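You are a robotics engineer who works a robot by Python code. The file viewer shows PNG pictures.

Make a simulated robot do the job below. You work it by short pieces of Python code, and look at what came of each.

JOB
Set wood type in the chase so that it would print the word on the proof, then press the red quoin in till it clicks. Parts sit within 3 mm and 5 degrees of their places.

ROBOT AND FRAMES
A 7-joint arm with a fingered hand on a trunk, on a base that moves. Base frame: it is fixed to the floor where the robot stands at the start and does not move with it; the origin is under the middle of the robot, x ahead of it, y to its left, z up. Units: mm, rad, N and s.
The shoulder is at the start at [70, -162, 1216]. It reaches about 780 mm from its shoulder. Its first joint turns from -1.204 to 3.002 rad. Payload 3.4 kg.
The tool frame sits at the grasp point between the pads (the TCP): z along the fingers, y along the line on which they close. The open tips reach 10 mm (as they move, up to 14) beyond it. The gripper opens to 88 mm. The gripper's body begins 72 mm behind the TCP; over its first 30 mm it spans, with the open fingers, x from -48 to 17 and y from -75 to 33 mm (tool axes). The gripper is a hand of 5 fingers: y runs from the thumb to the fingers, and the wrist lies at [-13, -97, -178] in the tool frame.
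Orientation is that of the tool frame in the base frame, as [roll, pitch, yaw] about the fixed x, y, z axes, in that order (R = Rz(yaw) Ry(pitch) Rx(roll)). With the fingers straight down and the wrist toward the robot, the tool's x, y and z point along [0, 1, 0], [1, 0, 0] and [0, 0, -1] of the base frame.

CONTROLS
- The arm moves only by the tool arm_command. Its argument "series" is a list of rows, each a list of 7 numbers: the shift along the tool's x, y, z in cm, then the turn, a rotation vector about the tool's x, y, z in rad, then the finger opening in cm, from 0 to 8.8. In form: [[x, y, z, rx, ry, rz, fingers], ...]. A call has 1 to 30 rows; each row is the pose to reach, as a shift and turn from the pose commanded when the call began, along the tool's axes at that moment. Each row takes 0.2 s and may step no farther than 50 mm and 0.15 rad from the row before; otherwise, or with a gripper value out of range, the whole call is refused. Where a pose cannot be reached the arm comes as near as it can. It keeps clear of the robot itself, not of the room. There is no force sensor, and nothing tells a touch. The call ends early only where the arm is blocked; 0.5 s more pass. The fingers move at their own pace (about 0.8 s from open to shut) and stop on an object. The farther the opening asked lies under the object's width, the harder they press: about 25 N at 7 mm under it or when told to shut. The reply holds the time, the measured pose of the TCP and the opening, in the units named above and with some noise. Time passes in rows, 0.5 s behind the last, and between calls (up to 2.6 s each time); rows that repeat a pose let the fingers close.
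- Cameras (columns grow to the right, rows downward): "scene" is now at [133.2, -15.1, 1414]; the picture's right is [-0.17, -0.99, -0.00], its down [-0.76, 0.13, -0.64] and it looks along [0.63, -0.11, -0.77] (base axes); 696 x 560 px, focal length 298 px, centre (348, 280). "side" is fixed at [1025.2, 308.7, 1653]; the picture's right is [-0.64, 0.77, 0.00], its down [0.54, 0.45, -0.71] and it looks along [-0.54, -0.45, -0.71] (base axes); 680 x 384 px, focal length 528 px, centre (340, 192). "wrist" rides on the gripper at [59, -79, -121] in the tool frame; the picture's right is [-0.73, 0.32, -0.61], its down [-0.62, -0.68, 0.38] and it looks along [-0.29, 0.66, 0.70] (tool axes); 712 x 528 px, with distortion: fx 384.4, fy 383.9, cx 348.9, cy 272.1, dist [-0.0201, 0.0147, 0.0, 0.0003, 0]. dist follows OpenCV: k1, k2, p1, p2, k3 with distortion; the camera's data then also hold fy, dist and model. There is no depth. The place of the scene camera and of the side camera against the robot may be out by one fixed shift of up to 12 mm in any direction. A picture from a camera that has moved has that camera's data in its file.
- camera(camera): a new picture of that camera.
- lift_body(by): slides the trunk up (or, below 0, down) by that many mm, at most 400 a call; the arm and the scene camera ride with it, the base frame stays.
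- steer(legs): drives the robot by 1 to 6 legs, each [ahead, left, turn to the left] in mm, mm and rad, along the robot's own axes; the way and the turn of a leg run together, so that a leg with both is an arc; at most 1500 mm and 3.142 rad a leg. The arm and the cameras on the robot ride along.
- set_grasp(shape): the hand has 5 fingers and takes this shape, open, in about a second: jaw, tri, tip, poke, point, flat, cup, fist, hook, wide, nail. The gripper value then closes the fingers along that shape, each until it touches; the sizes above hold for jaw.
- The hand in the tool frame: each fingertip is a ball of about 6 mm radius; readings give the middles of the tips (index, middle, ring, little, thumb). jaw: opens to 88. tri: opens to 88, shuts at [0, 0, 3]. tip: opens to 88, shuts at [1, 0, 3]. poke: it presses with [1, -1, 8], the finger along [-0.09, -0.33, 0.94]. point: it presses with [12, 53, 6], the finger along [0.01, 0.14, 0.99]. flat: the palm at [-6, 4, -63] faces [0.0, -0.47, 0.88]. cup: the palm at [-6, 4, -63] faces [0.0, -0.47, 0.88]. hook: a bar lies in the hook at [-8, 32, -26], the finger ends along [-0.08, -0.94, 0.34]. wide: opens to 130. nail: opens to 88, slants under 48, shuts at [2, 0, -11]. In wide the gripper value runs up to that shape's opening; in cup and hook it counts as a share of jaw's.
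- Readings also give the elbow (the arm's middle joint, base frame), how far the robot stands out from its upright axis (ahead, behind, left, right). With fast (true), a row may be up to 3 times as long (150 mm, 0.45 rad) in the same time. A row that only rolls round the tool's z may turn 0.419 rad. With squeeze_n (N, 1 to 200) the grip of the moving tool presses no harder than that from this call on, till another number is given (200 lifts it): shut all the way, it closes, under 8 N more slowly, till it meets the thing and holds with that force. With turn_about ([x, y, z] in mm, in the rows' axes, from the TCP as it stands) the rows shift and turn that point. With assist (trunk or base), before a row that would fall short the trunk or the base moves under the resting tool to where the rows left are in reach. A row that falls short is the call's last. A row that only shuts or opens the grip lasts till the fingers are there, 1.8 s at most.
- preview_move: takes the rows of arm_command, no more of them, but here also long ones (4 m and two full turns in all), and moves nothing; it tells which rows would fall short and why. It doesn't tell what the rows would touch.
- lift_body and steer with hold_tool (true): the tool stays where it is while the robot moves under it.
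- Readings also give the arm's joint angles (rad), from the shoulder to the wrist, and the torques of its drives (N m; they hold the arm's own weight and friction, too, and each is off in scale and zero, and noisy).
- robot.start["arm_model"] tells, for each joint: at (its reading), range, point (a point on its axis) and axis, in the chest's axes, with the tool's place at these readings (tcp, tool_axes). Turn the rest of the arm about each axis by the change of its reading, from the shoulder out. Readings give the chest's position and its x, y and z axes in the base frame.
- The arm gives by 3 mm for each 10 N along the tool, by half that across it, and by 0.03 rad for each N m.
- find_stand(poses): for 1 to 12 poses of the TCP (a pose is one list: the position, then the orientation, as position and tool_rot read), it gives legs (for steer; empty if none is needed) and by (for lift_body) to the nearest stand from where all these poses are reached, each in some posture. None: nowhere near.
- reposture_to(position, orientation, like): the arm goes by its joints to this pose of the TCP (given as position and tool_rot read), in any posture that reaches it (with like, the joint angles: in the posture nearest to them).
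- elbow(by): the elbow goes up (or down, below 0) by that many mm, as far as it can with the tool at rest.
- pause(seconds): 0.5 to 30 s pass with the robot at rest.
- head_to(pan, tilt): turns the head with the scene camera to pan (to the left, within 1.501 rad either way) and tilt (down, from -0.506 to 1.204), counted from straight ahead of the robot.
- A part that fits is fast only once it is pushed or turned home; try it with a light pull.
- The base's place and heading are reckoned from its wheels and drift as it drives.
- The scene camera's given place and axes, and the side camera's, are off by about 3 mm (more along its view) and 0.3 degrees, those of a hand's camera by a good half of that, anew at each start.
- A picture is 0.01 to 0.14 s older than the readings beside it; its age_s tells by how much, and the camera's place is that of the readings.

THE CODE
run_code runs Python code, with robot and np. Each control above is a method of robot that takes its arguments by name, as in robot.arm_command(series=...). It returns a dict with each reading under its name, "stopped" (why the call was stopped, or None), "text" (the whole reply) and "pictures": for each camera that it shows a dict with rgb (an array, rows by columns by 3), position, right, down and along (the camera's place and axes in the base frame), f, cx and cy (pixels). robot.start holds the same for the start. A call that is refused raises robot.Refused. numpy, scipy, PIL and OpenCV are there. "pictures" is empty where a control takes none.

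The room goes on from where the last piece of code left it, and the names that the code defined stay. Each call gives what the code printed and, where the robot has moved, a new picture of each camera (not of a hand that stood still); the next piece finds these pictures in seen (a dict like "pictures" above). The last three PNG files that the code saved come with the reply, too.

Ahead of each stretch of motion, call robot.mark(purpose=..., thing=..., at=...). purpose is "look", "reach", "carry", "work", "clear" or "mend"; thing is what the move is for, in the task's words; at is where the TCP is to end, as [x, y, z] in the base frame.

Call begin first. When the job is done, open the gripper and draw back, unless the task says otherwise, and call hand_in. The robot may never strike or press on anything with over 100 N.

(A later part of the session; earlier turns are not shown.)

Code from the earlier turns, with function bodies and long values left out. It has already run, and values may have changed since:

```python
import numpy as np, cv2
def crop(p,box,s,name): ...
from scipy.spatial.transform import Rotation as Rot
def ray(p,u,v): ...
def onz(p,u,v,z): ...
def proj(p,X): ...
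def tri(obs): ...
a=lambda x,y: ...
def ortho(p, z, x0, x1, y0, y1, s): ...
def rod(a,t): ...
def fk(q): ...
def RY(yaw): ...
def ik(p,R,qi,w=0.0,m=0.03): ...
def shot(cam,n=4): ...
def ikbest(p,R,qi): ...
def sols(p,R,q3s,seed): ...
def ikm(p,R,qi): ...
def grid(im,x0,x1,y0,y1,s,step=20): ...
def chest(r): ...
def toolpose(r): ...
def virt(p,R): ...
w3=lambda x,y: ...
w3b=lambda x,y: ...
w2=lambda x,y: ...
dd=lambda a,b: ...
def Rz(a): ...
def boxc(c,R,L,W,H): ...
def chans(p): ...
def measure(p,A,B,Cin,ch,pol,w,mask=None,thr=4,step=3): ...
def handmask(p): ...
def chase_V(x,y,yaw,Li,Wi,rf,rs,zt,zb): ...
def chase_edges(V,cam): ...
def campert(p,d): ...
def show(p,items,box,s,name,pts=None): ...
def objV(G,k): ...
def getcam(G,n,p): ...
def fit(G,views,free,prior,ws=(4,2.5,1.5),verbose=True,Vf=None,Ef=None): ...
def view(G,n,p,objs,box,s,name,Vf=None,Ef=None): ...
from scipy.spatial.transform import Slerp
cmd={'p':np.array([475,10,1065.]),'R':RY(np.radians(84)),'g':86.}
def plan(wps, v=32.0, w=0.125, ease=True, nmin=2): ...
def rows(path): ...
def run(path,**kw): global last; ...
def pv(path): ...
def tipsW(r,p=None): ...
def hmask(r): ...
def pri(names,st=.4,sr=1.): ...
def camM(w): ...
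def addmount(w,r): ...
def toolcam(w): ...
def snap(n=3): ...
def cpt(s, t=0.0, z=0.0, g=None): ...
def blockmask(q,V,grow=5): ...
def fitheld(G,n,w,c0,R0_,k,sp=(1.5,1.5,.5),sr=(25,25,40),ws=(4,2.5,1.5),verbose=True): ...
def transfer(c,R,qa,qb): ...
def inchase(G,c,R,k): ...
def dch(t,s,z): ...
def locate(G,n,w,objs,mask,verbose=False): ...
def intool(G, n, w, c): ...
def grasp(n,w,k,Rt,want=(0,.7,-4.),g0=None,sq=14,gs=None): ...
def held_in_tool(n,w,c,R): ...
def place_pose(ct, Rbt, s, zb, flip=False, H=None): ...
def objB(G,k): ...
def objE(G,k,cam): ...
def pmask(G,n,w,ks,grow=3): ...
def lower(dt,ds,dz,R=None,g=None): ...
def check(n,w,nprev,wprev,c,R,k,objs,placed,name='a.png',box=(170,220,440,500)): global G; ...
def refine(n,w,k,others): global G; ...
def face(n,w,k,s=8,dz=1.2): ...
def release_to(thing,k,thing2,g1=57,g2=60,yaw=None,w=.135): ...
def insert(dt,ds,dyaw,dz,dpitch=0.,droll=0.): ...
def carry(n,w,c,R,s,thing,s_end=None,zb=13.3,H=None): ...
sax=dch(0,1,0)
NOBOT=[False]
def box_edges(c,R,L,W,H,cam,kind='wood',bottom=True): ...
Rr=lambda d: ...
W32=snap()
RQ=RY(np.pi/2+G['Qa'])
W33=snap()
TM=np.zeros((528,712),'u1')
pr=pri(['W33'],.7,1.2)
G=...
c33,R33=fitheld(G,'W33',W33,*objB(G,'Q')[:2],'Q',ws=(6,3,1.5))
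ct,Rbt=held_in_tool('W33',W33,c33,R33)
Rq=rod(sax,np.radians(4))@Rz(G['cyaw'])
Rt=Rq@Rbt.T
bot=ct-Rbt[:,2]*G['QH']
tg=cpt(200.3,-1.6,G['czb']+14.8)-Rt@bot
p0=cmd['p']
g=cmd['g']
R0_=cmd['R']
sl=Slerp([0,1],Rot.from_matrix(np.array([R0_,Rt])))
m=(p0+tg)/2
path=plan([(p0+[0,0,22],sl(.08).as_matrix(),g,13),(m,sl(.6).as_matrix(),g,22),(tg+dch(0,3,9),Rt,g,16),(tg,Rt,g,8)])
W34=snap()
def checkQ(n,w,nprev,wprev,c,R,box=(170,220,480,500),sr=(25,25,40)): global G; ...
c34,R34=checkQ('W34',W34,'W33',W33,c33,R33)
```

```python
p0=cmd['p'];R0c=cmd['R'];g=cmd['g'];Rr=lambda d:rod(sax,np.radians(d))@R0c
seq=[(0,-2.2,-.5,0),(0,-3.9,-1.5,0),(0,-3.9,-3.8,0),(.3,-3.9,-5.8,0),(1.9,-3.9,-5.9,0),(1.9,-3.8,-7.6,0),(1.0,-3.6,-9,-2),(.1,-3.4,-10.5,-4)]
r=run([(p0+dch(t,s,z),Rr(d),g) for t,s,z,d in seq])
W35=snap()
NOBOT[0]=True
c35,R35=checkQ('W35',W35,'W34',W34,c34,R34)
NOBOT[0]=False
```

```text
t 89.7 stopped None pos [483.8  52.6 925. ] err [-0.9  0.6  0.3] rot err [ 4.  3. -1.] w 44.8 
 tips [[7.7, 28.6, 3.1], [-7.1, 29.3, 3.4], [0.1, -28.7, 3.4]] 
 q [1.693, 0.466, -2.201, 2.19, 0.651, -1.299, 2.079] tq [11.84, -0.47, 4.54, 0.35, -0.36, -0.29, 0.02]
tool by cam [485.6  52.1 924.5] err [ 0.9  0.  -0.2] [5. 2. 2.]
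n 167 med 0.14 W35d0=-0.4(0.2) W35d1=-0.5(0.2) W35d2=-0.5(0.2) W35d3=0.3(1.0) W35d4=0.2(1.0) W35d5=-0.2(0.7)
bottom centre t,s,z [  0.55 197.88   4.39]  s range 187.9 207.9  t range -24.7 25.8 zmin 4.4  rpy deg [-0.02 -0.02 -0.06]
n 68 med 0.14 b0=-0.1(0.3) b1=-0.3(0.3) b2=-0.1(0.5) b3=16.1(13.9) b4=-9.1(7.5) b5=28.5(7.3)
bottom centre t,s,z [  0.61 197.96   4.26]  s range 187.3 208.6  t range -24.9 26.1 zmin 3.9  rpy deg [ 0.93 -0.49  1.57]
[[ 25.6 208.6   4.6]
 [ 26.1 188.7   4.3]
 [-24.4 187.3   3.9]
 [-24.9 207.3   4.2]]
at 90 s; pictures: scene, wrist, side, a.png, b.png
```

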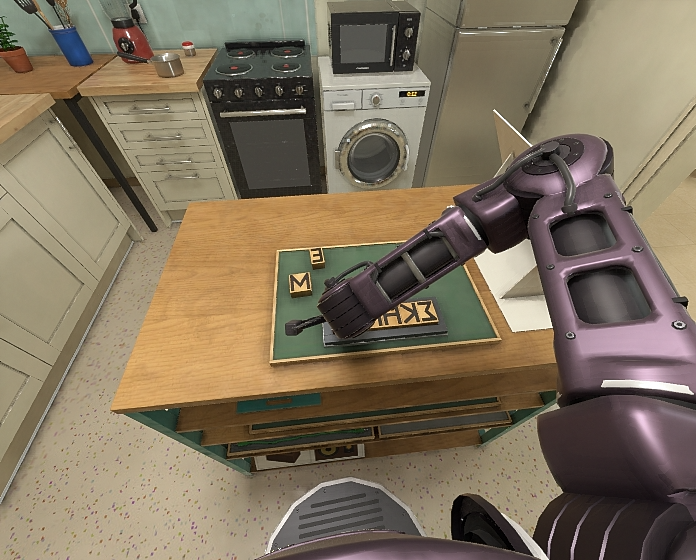

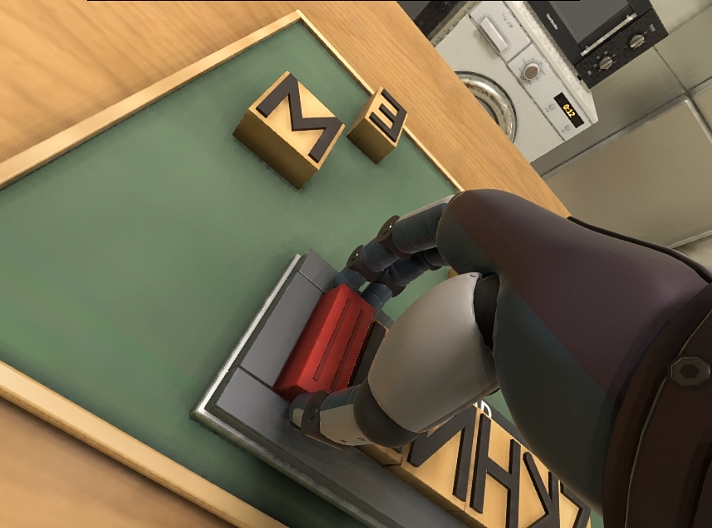

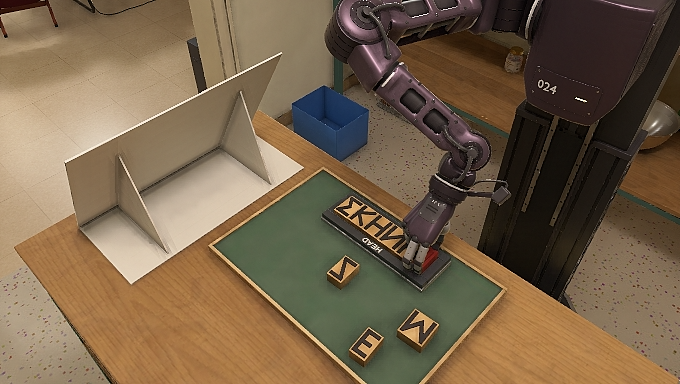

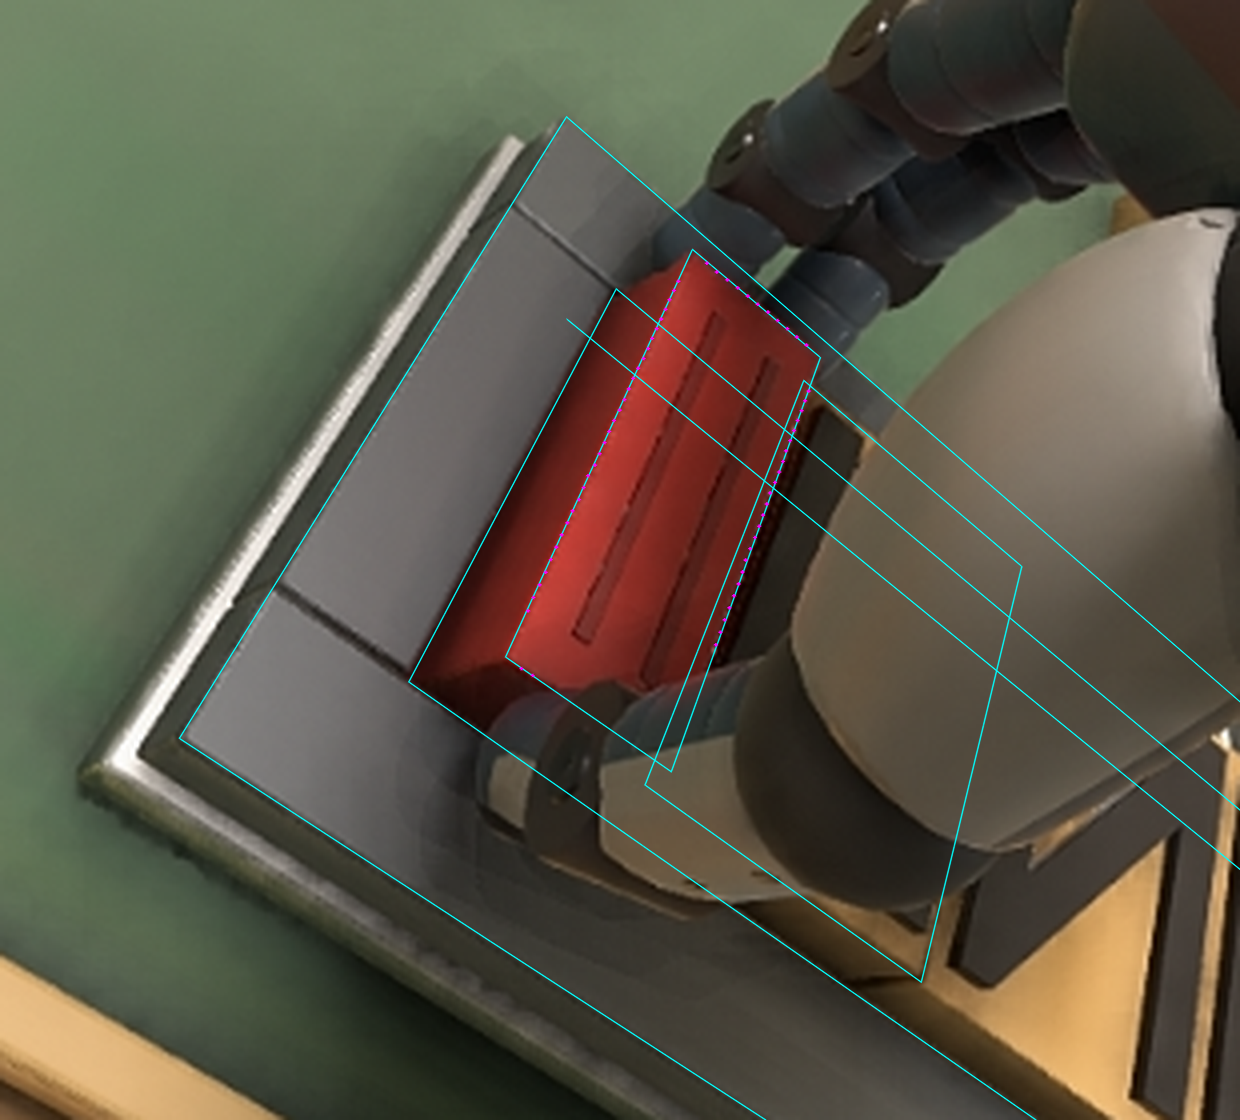

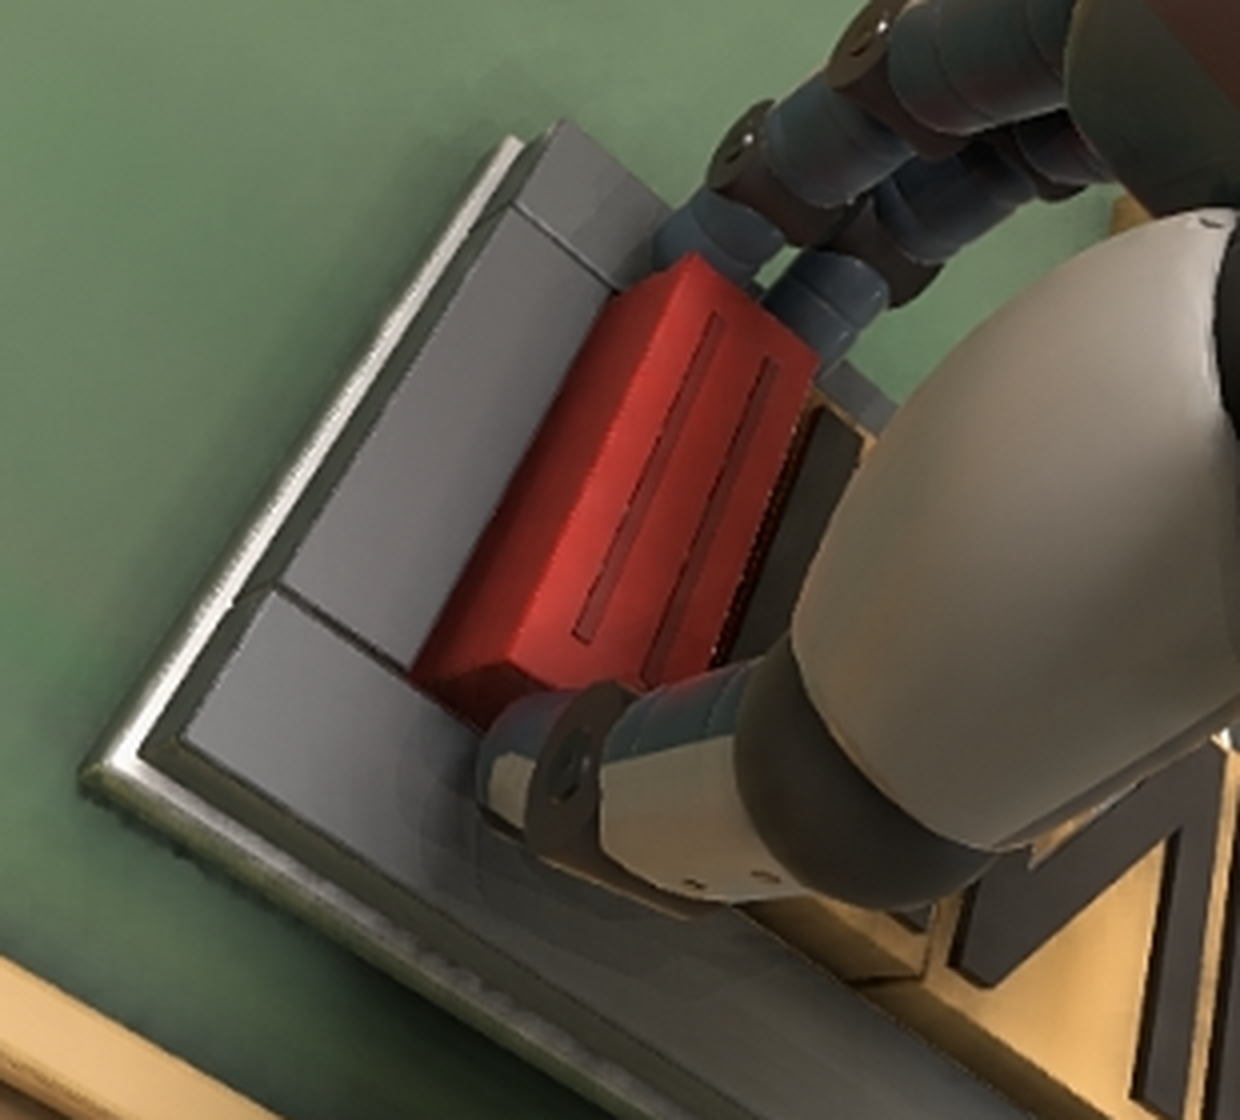

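```python
p0=cmd['p']
robot.mark(purpose='clear',thing='red quoin',at=[float(x) for x in p0+[0,0,26]])
r=run([(p0,cmd['R'],57)])
RC=RY(np.pi/2+G['cyaw'])
tg=cpt(197.9-1,1,951)
r=run(plan([(p0+[0,0,15],cmd['R'],57,10),(tg,RC,57,10)]))
W36=snap()
robot.mark(purpose='reach',thing='red quoin',at=[float(x) for x in cpt(196.9,1,931)])
r=robot.set_grasp(shape='poke');last=r;print(r['text'])
W37=shot('wrist',3)
```

```text
t 91.1 stopped None pos [483.6  52.8 925.3] err [-1.1  0.8  0.6] rot err [ 4.  3. -1.] w 58.1 
 tips [[8.6, 34.3, 4.0], [-7.8, 35.6, 2.6], [-0.4, -35.8, 3.1]] 
 q [1.693, 0.466, -2.201, 2.19, 0.653, -1.299, 2.079] tq [11.85, 0.18, 4.33, 0.08, -0.45, -0.2, -0.01]
t 92.4 stopped None pos [487.3  52.3 952.1] err [-0.1  0.2  1.1] rot err [-6. -0.  3.] w 58.1 
 tips [[8.6, 34.3, 4.0], [-7.8, 35.6, 2.6], [-0.4, -35.8, 3.1]] 
 q [1.752, 0.485, -2.161, 2.217, 0.733, -1.309, 2.042] tq [12.28, 0.34, 4.5, -0.44, -0.37, -0.08, -0.06]
tool by cam [488.   52.9 951.5] err [0.6 0.8 0.5] [-5. -1.  5.]
clock: 94.0
position: [487.5, 52.3, 952.2]
tool_rot: [3.141, 0.006, 1.505]
width: 0.0
shape: poke
fingertips: [[1.1, 4.5, 4.2], [-6.5, -3.8, -35.5], [-21.1, -6.3, -43.9], [-32.6, -7.6, -48.3], [10.3, 0.8, -30.6]]
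joint angles: [1.752, 0.485, -2.161, 2.217, 0.733, -1.309, 2.042]
joint torques: [12.06, -0.06, 4.4, -0.14, -0.4, -0.14, -0.05]
elbow: [397.4, -181.7, 1256.8]
trunk travel left (down, up): [-707.0, 233.0]
robot x, y, heading: [47.5, 103.2, -0.003]
stands out: [480.0, 261.0, 261.0, 357.0]
chest position: [45.7, 105.3, 1221.8]
chest axes: [[1.0, -0.0038, -0.0008], [0.0038, 1.0, 0.0013], [0.0008, -0.0013, 1.0]]
head pan, tilt: [-0.173, 0.878]
at 94 s; pictures: scene, wrist, side
```

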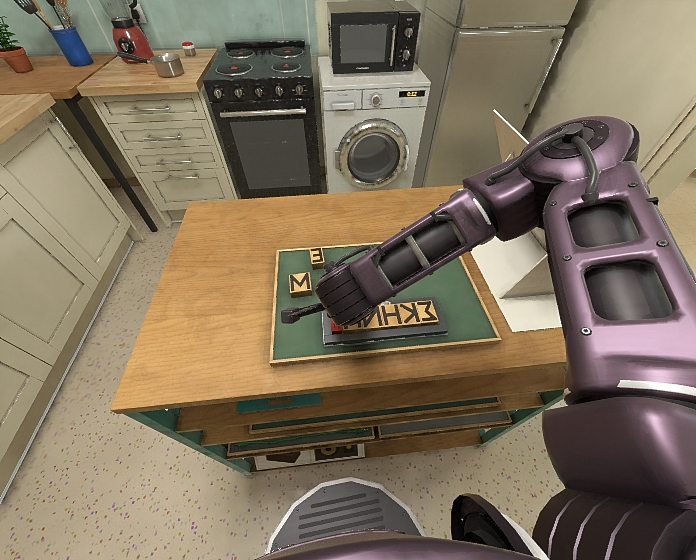

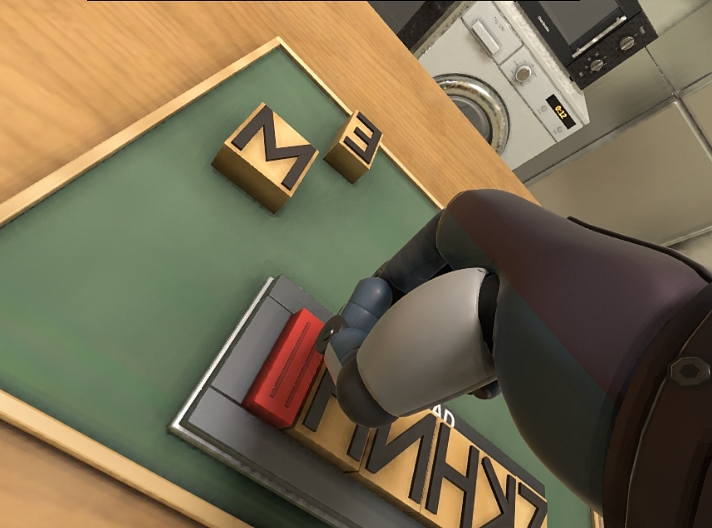

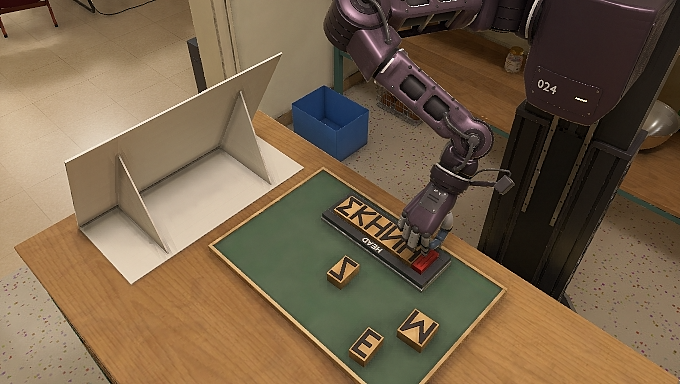

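```python
PM=np.zeros((528,712),'u1')
cv2.fillPoly(PM,[np.array([[712,260],[560,205],[480,183],[440,200],[400,245],[352,280],[338,308],[312,335],[314,355],[330,385],[340,415],[370,433],[410,425],[500,405],[560,490],[600,528],[712,528]])],1)
G.update(pQs=197.9,pQt=0.,pQa=0.,pQz=1.)
def measQ(n,w,mask,name):
    global G
    pl=['pQ','pH2','pN','pH1','pK','pS'];pr=pri([n],.7,1.2)
    G=fit(G,[(n,w,['C','E','M'],mask|pmask(G,n,w,pl,6))],list(pr),pr,ws=(5,3,1.5))
    G=fit(G,[(n,w,['pQ'],mask)],['pQs','pQt','pQa','pQz'],{'pQs':(197.9,.6),'pQt':(0,.5)},ws=(6,3,1.5))
    view(G,n,w,['C']+pl,(150,260,450,500),5,name)
measQ('W37',W37,PM,'a.png')
crop(W37,(200,270,400,480),6,'b.png')
D37=shot('side');crop(D37,(380,220,470,300),12,'c.png')
```

```text
n 232 med 0.13 W37d0=-0.2(0.3) W37d1=0.3(0.2) W37d2=0.1(0.2) W37d3=-1.0(1.0) W37d4=0.4(1.0) W37d5=1.3(0.7)
n 67 med 0.14 pQs=198.5(0.2) pQt=0.4(0.2) pQa=-0.1(0.5) pQz=0.7(0.4)
at 94 s; pictures: a.png, b.png, c.png
```

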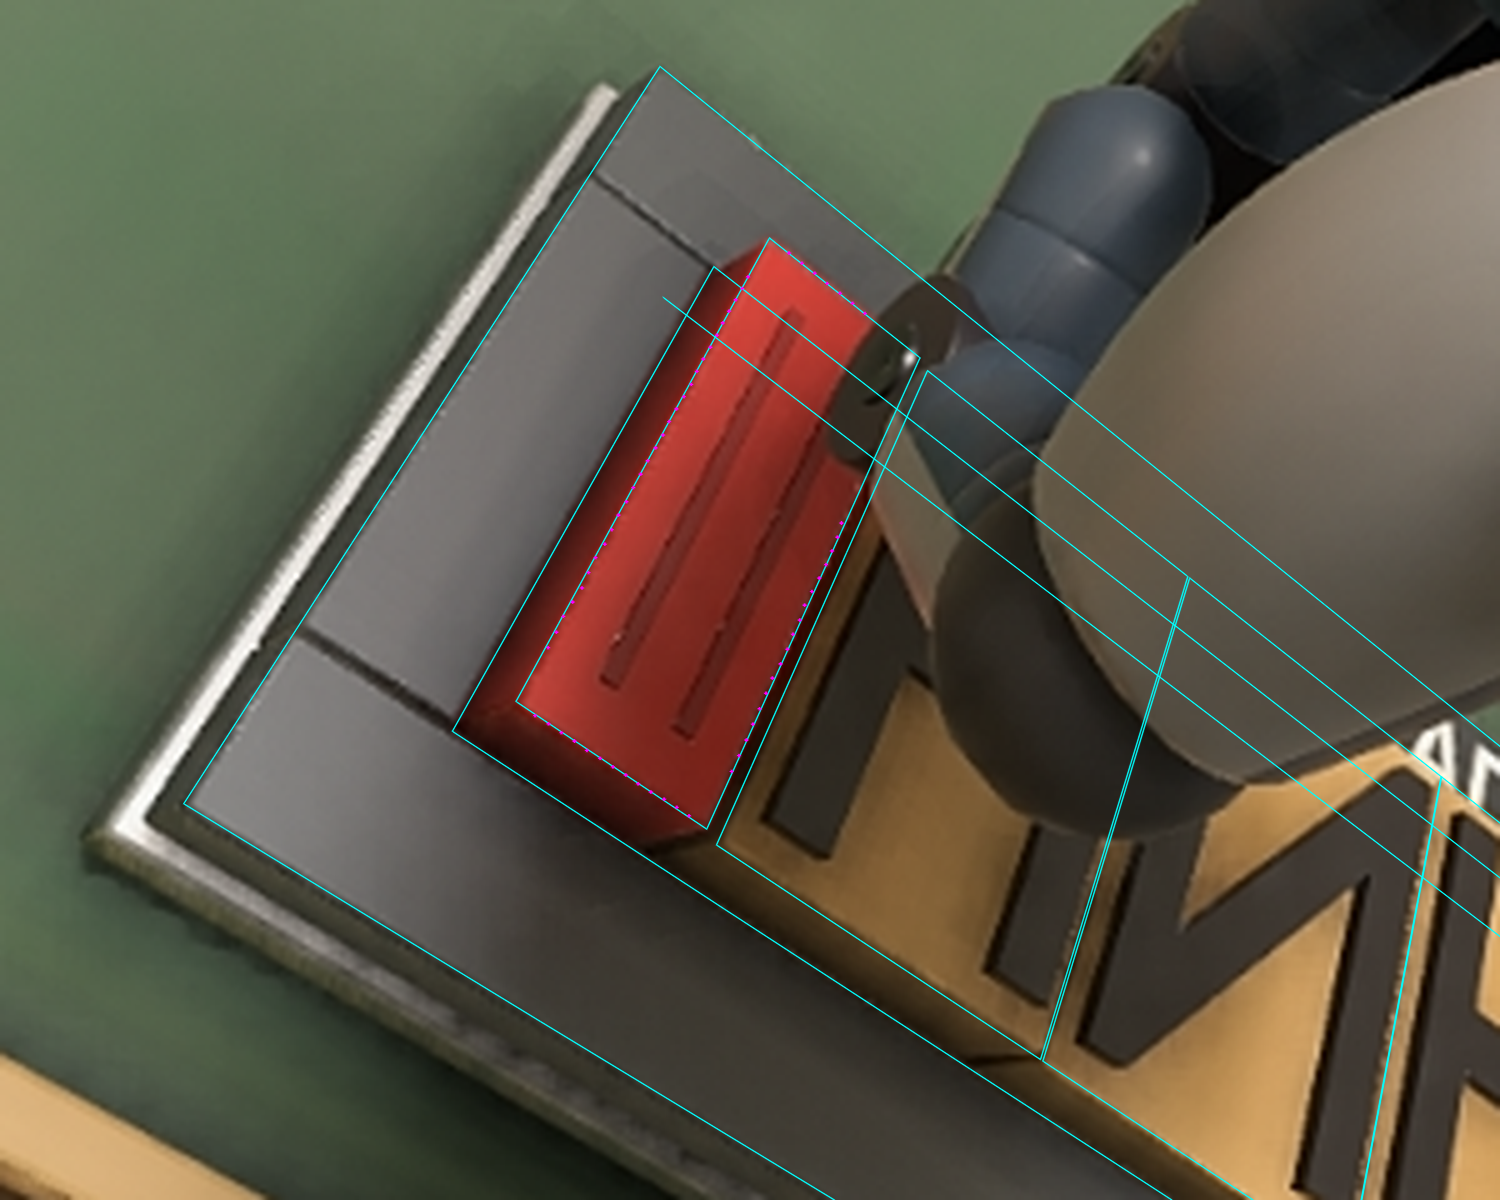

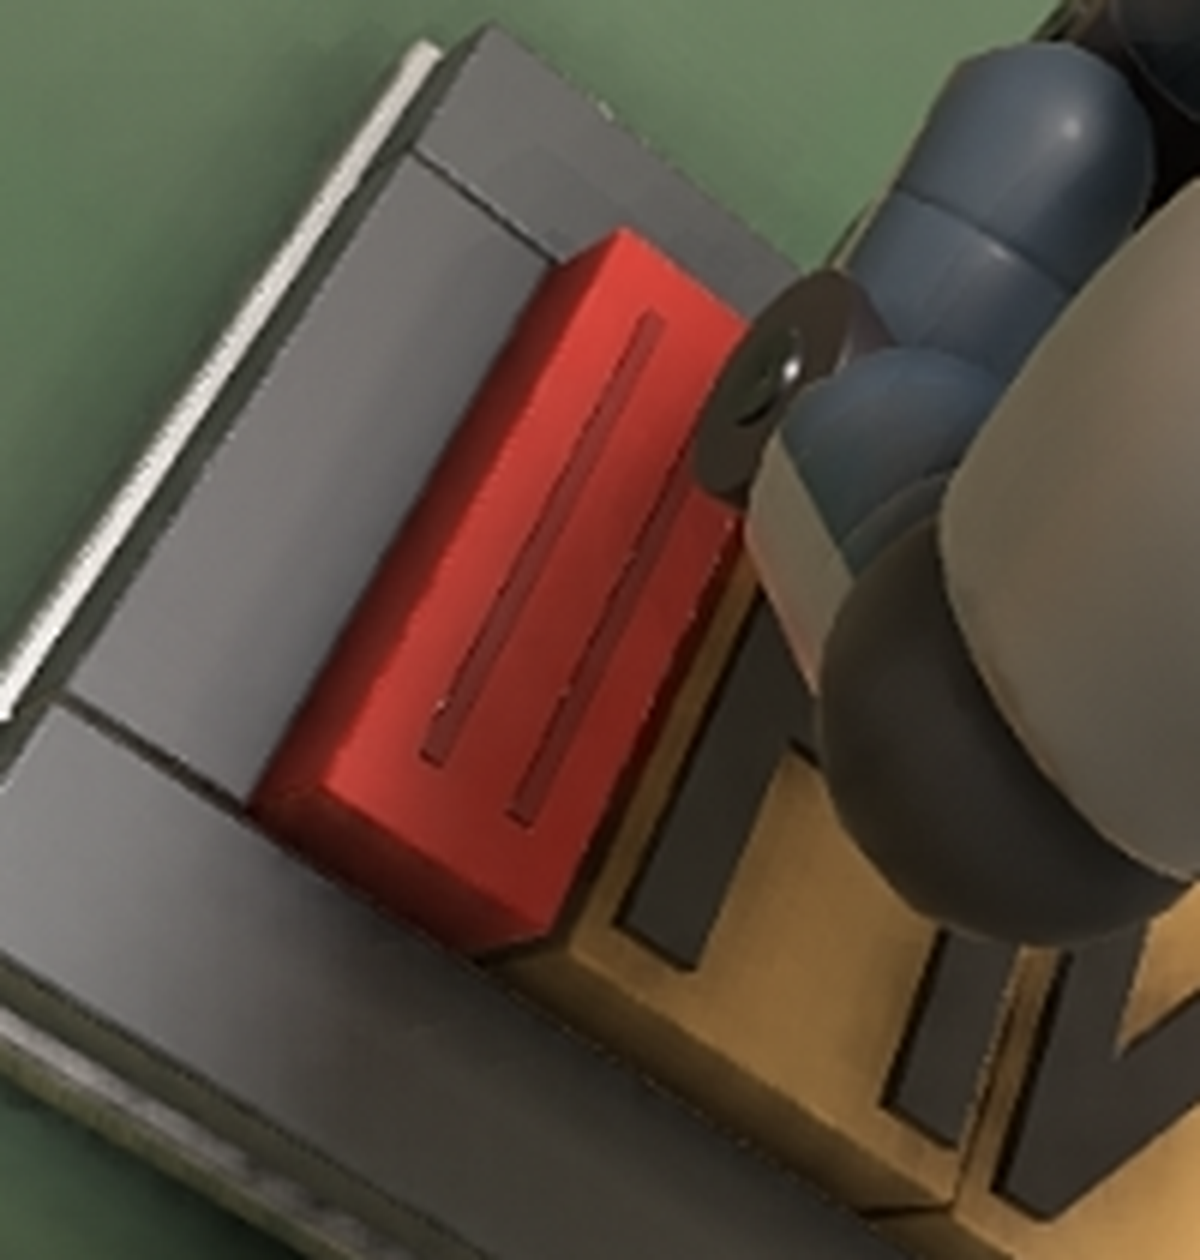

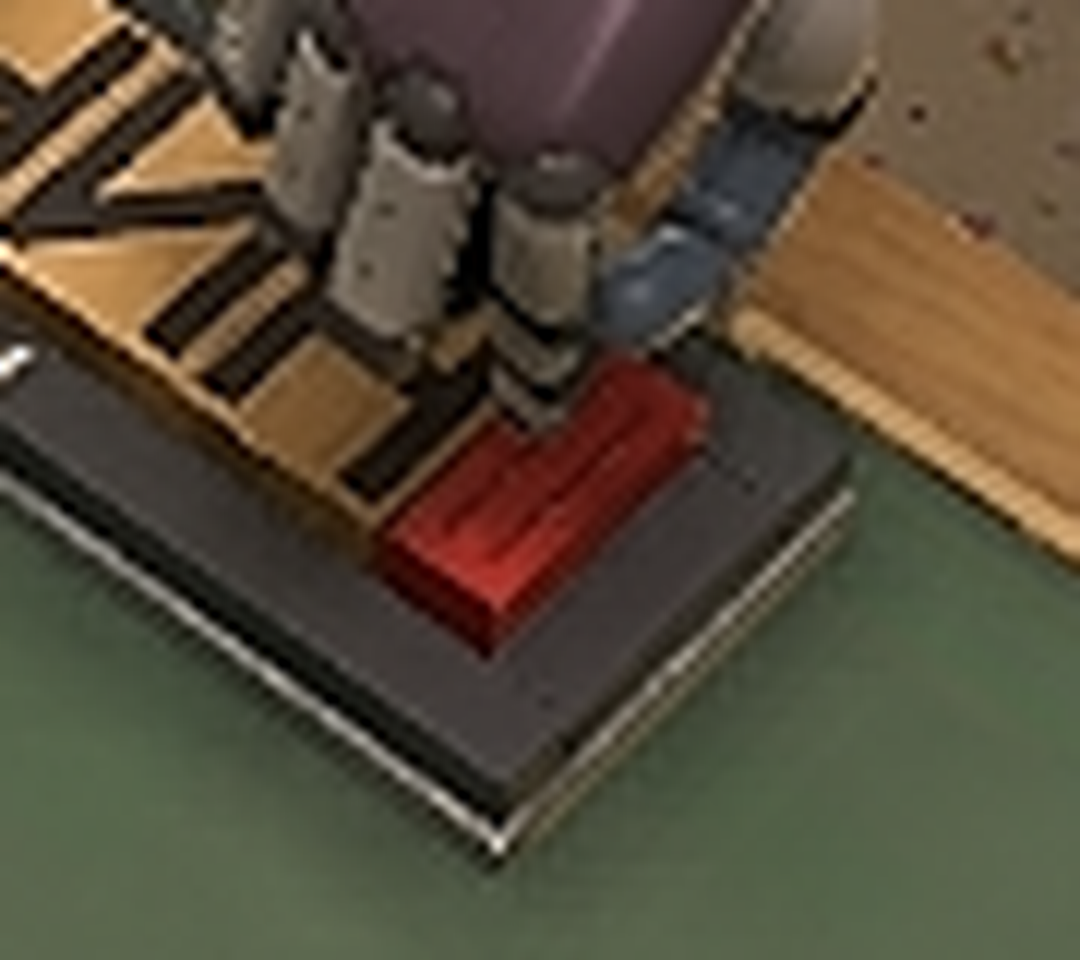

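```python
cmd['g']=0.
r0=last
def force(r,rref):
    q=np.array(r['joint angles']);cb,Rb=chest(r);J=np.zeros((6,7));p,R,_=fk(q)
    for i in range(7):
        d=q.copy();d[i]+=1e-4;p2,R2,_=fk(d);J[:3,i]=(p2-p)/1e-4/1000
    dt=np.array(r['joint torques'])-np.array(rref['joint torques'])
    return Rb@np.linalg.lstsq(J[:3].T,dt,rcond=None)[0]
tg=cpt(197.3,-3.,933.)-[.5,.5,0]
robot.mark(purpose='work',thing='red quoin',at=[float(x) for x in tg-[0,0,1]])
p0=cmd['p']
path=[((p0+tg)/2+[-1,0,2],RC,0)]+[(tg+[0,0,z],RC,0) for z in (4,1,-1.5,-4,-6.5,-9,-11,-12)]
r=run(path)
print('force',force(r,r0),r['fingertips'])
W38=shot('wrist',3);D38=shot('side');crop(D38,(380,220,470,300),12,'c.png')
measQ('W38',W38,PM,'a.png')
```

```text
t 96.3 stopped None pos [483.7  52.2 928.9] err [ 0.8 -0.1  7.9] rot err [ 1. -6. -3.] w 0.0 
 tips [[2.5, -1.9, 2.0], [-6.4, -3.0, -39.6], [5.5, -2.7, -33.7]] 
 q [1.71, 0.471, -2.19, 2.201, 0.674, -1.304, 2.082] tq [4.44, -1.23, 0.74, 1.2, 1.01, 1.19, -0.1]
force [ -2.031   3.229 -18.006] [[2.5, -1.9, 2.0], [-6.4, -3.0, -39.6], [-21.2, -5.7, -45.6], [-31.5, -7.6, -52.4], [5.5, -2.7, -33.7]]
n 225 med 0.13 W38d0=0.1(0.2) W38d1=0.5(0.2) W38d2=-0.7(0.2) W38d3=0.0(1.0) W38d4=0.5(0.9) W38d5=-0.4(0.7)
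n 52 med 0.1 pQs=198.6(0.2) pQt=0.4(0.2) pQa=-0.4(0.4) pQz=-0.4(0.4)
at 96 s; pictures: scene, wrist, side, c.png, a.png
```

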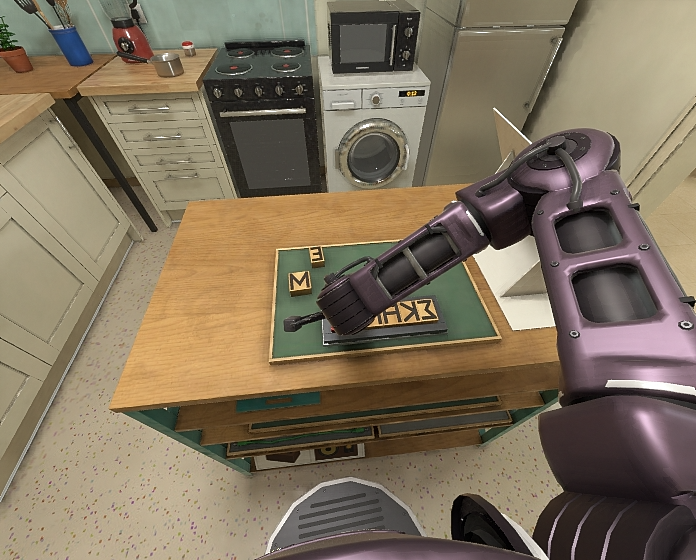

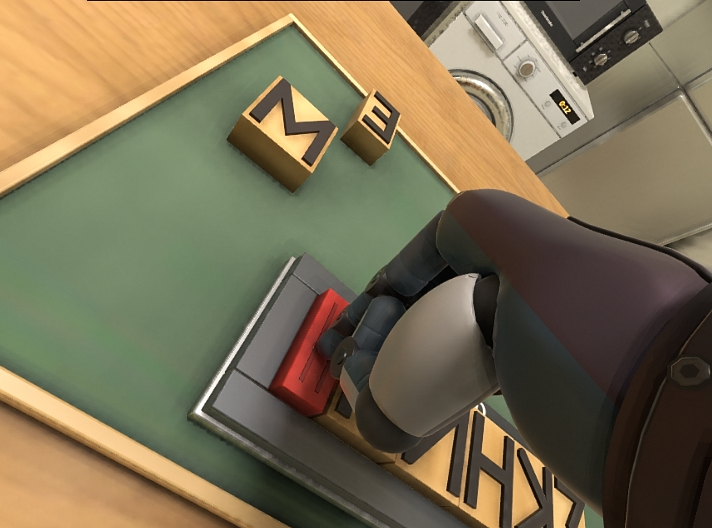

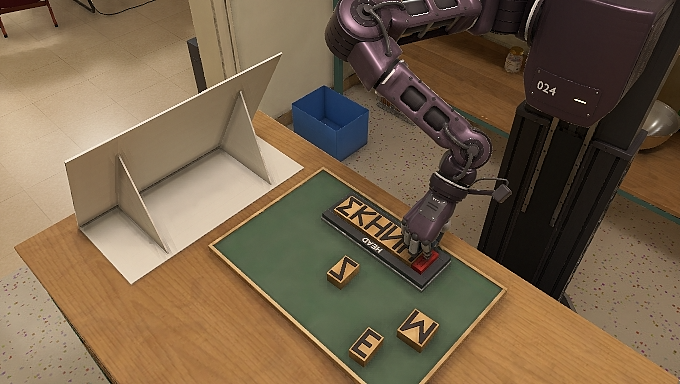

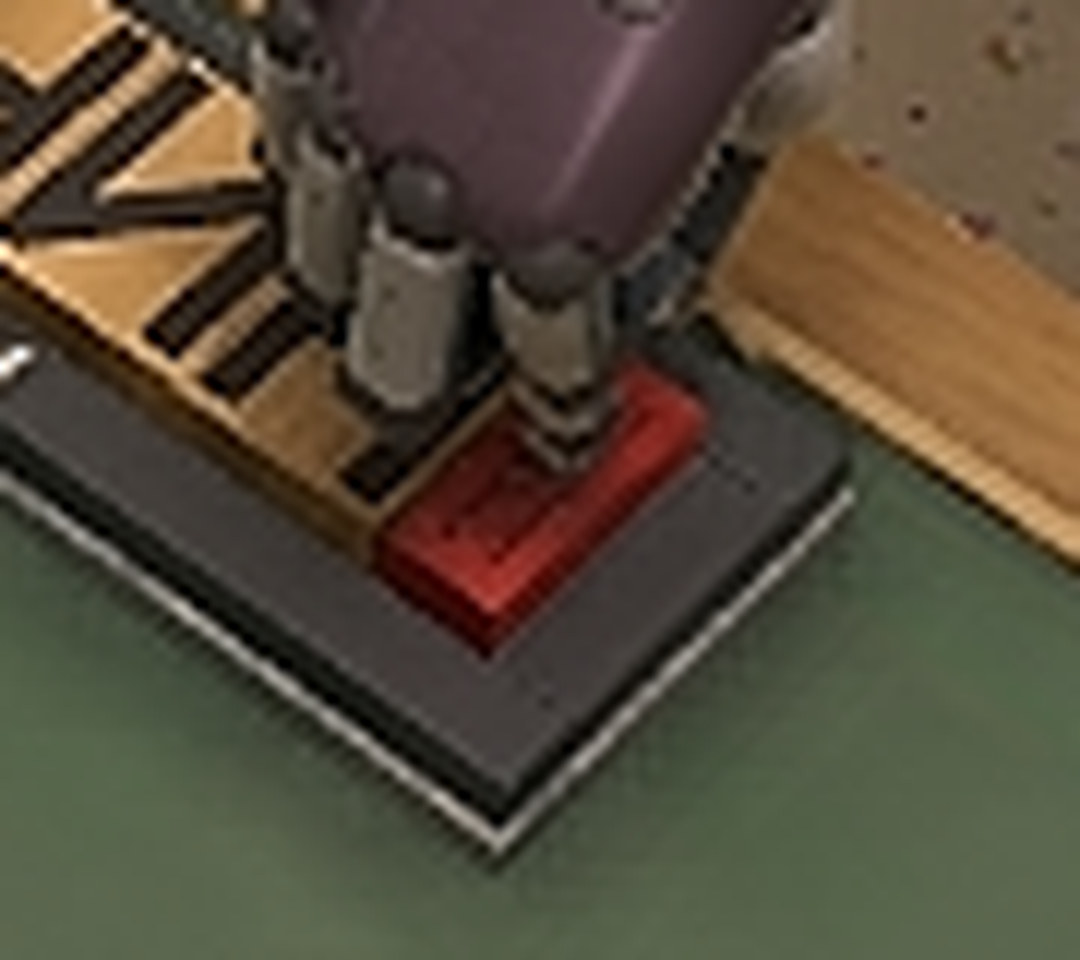

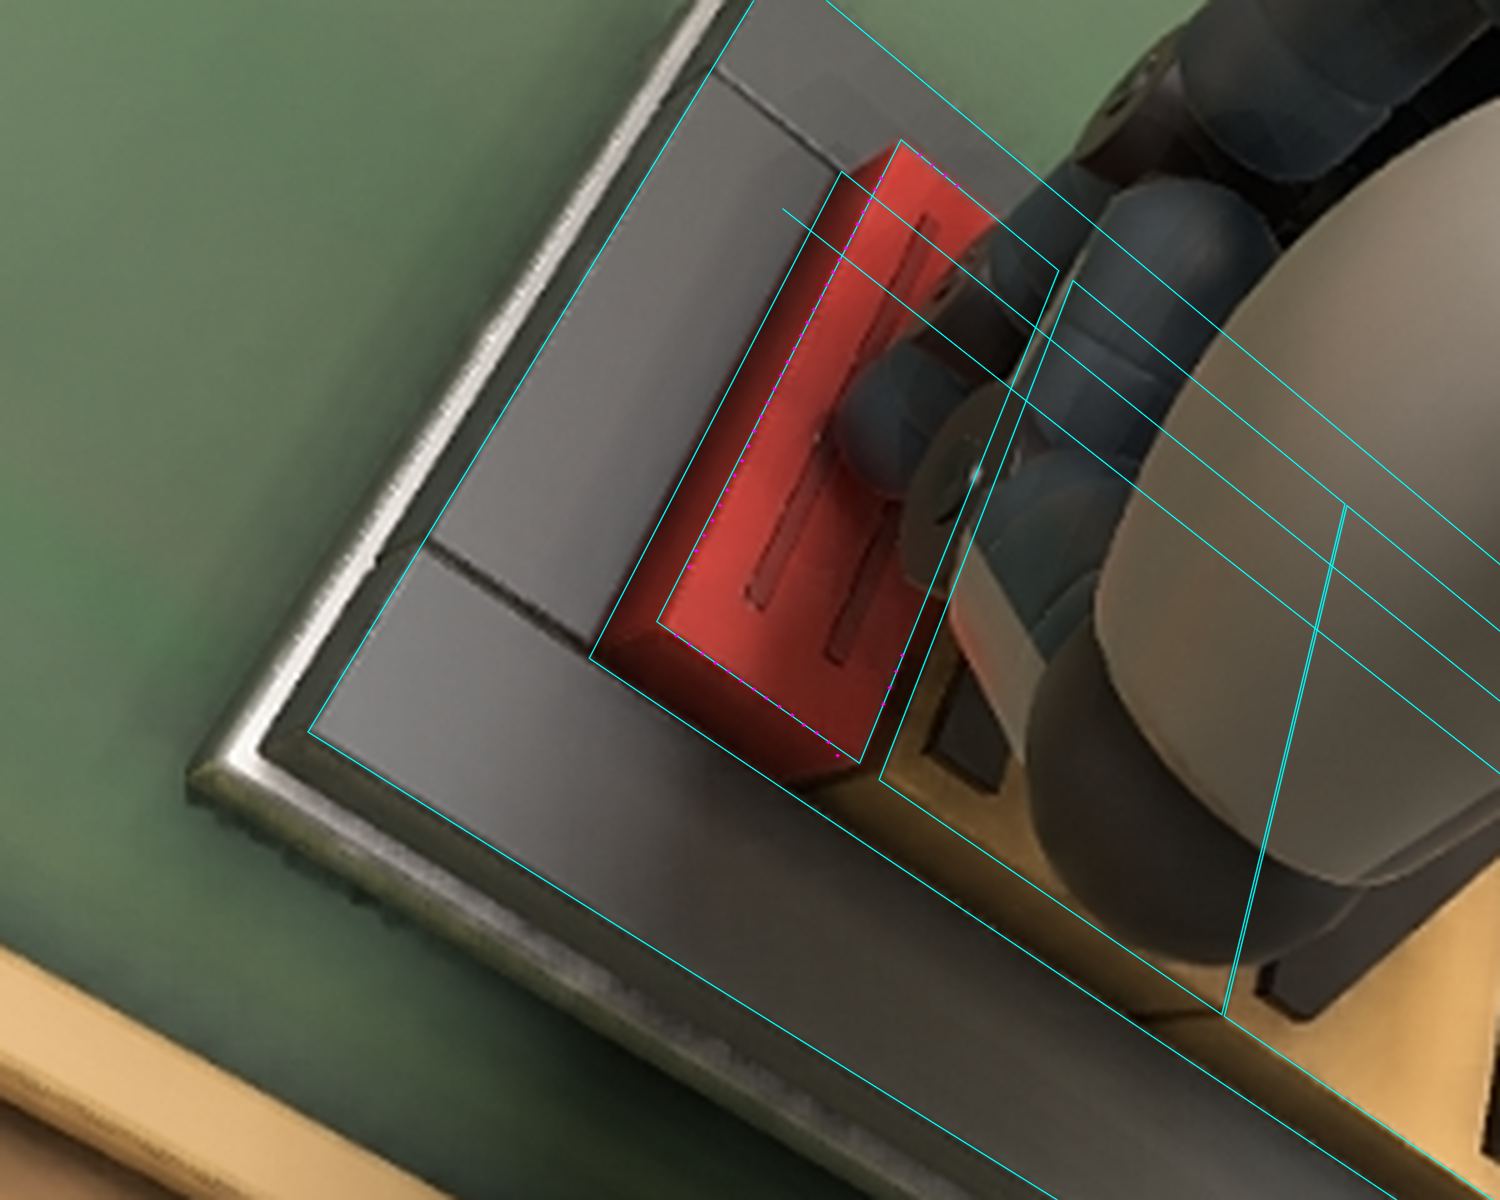

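```python
p0=cmd['p']
r=run([(p0+[0,0,-z],RC,0) for z in (2,4,5.5)])
print('force',force(r,r0),r['fingertips'])
W39=shot('wrist',3);D39=shot('side');crop(D39,(380,220,470,300),12,'c.png')
measQ('W39',W39,PM,'a.png')
```

```text
t 97.1 stopped None pos [485.7  52.9 929. ] err [ 2.8  0.6 13.5] rot err [  3. -15.   0.] w 0.0 
 tips [[1.9, -3.1, 2.2], [-6.4, -3.0, -39.6], [5.5, -2.7, -33.7]] 
 q [1.705, 0.471, -2.19, 2.196, 0.663, -1.304, 2.082] tq [-1.13, -1.85, -1.79, 1.24, 2.01, 2.22, -0.22]
force [ -0.815   6.074 -32.872] [[1.9, -3.1, 2.2], [-6.4, -3.0, -39.6], [-21.2, -5.7, -45.6], [-31.5, -7.6, -52.4], [5.5, -2.7, -33.7]]
n 225 med 0.14 W39d0=0.2(0.2) W39d1=0.5(0.2) W39d2=0.5(0.2) W39d3=-0.6(1.0) W39d4=-0.0(0.9) W39d5=-1.4(0.7)
n 52 med 0.11 pQs=198.6(0.2) pQt=0.3(0.2) pQa=-0.5(0.4) pQz=-0.4(0.4)
at 97 s; pictures: scene, wrist, side, c.png, a.png
```

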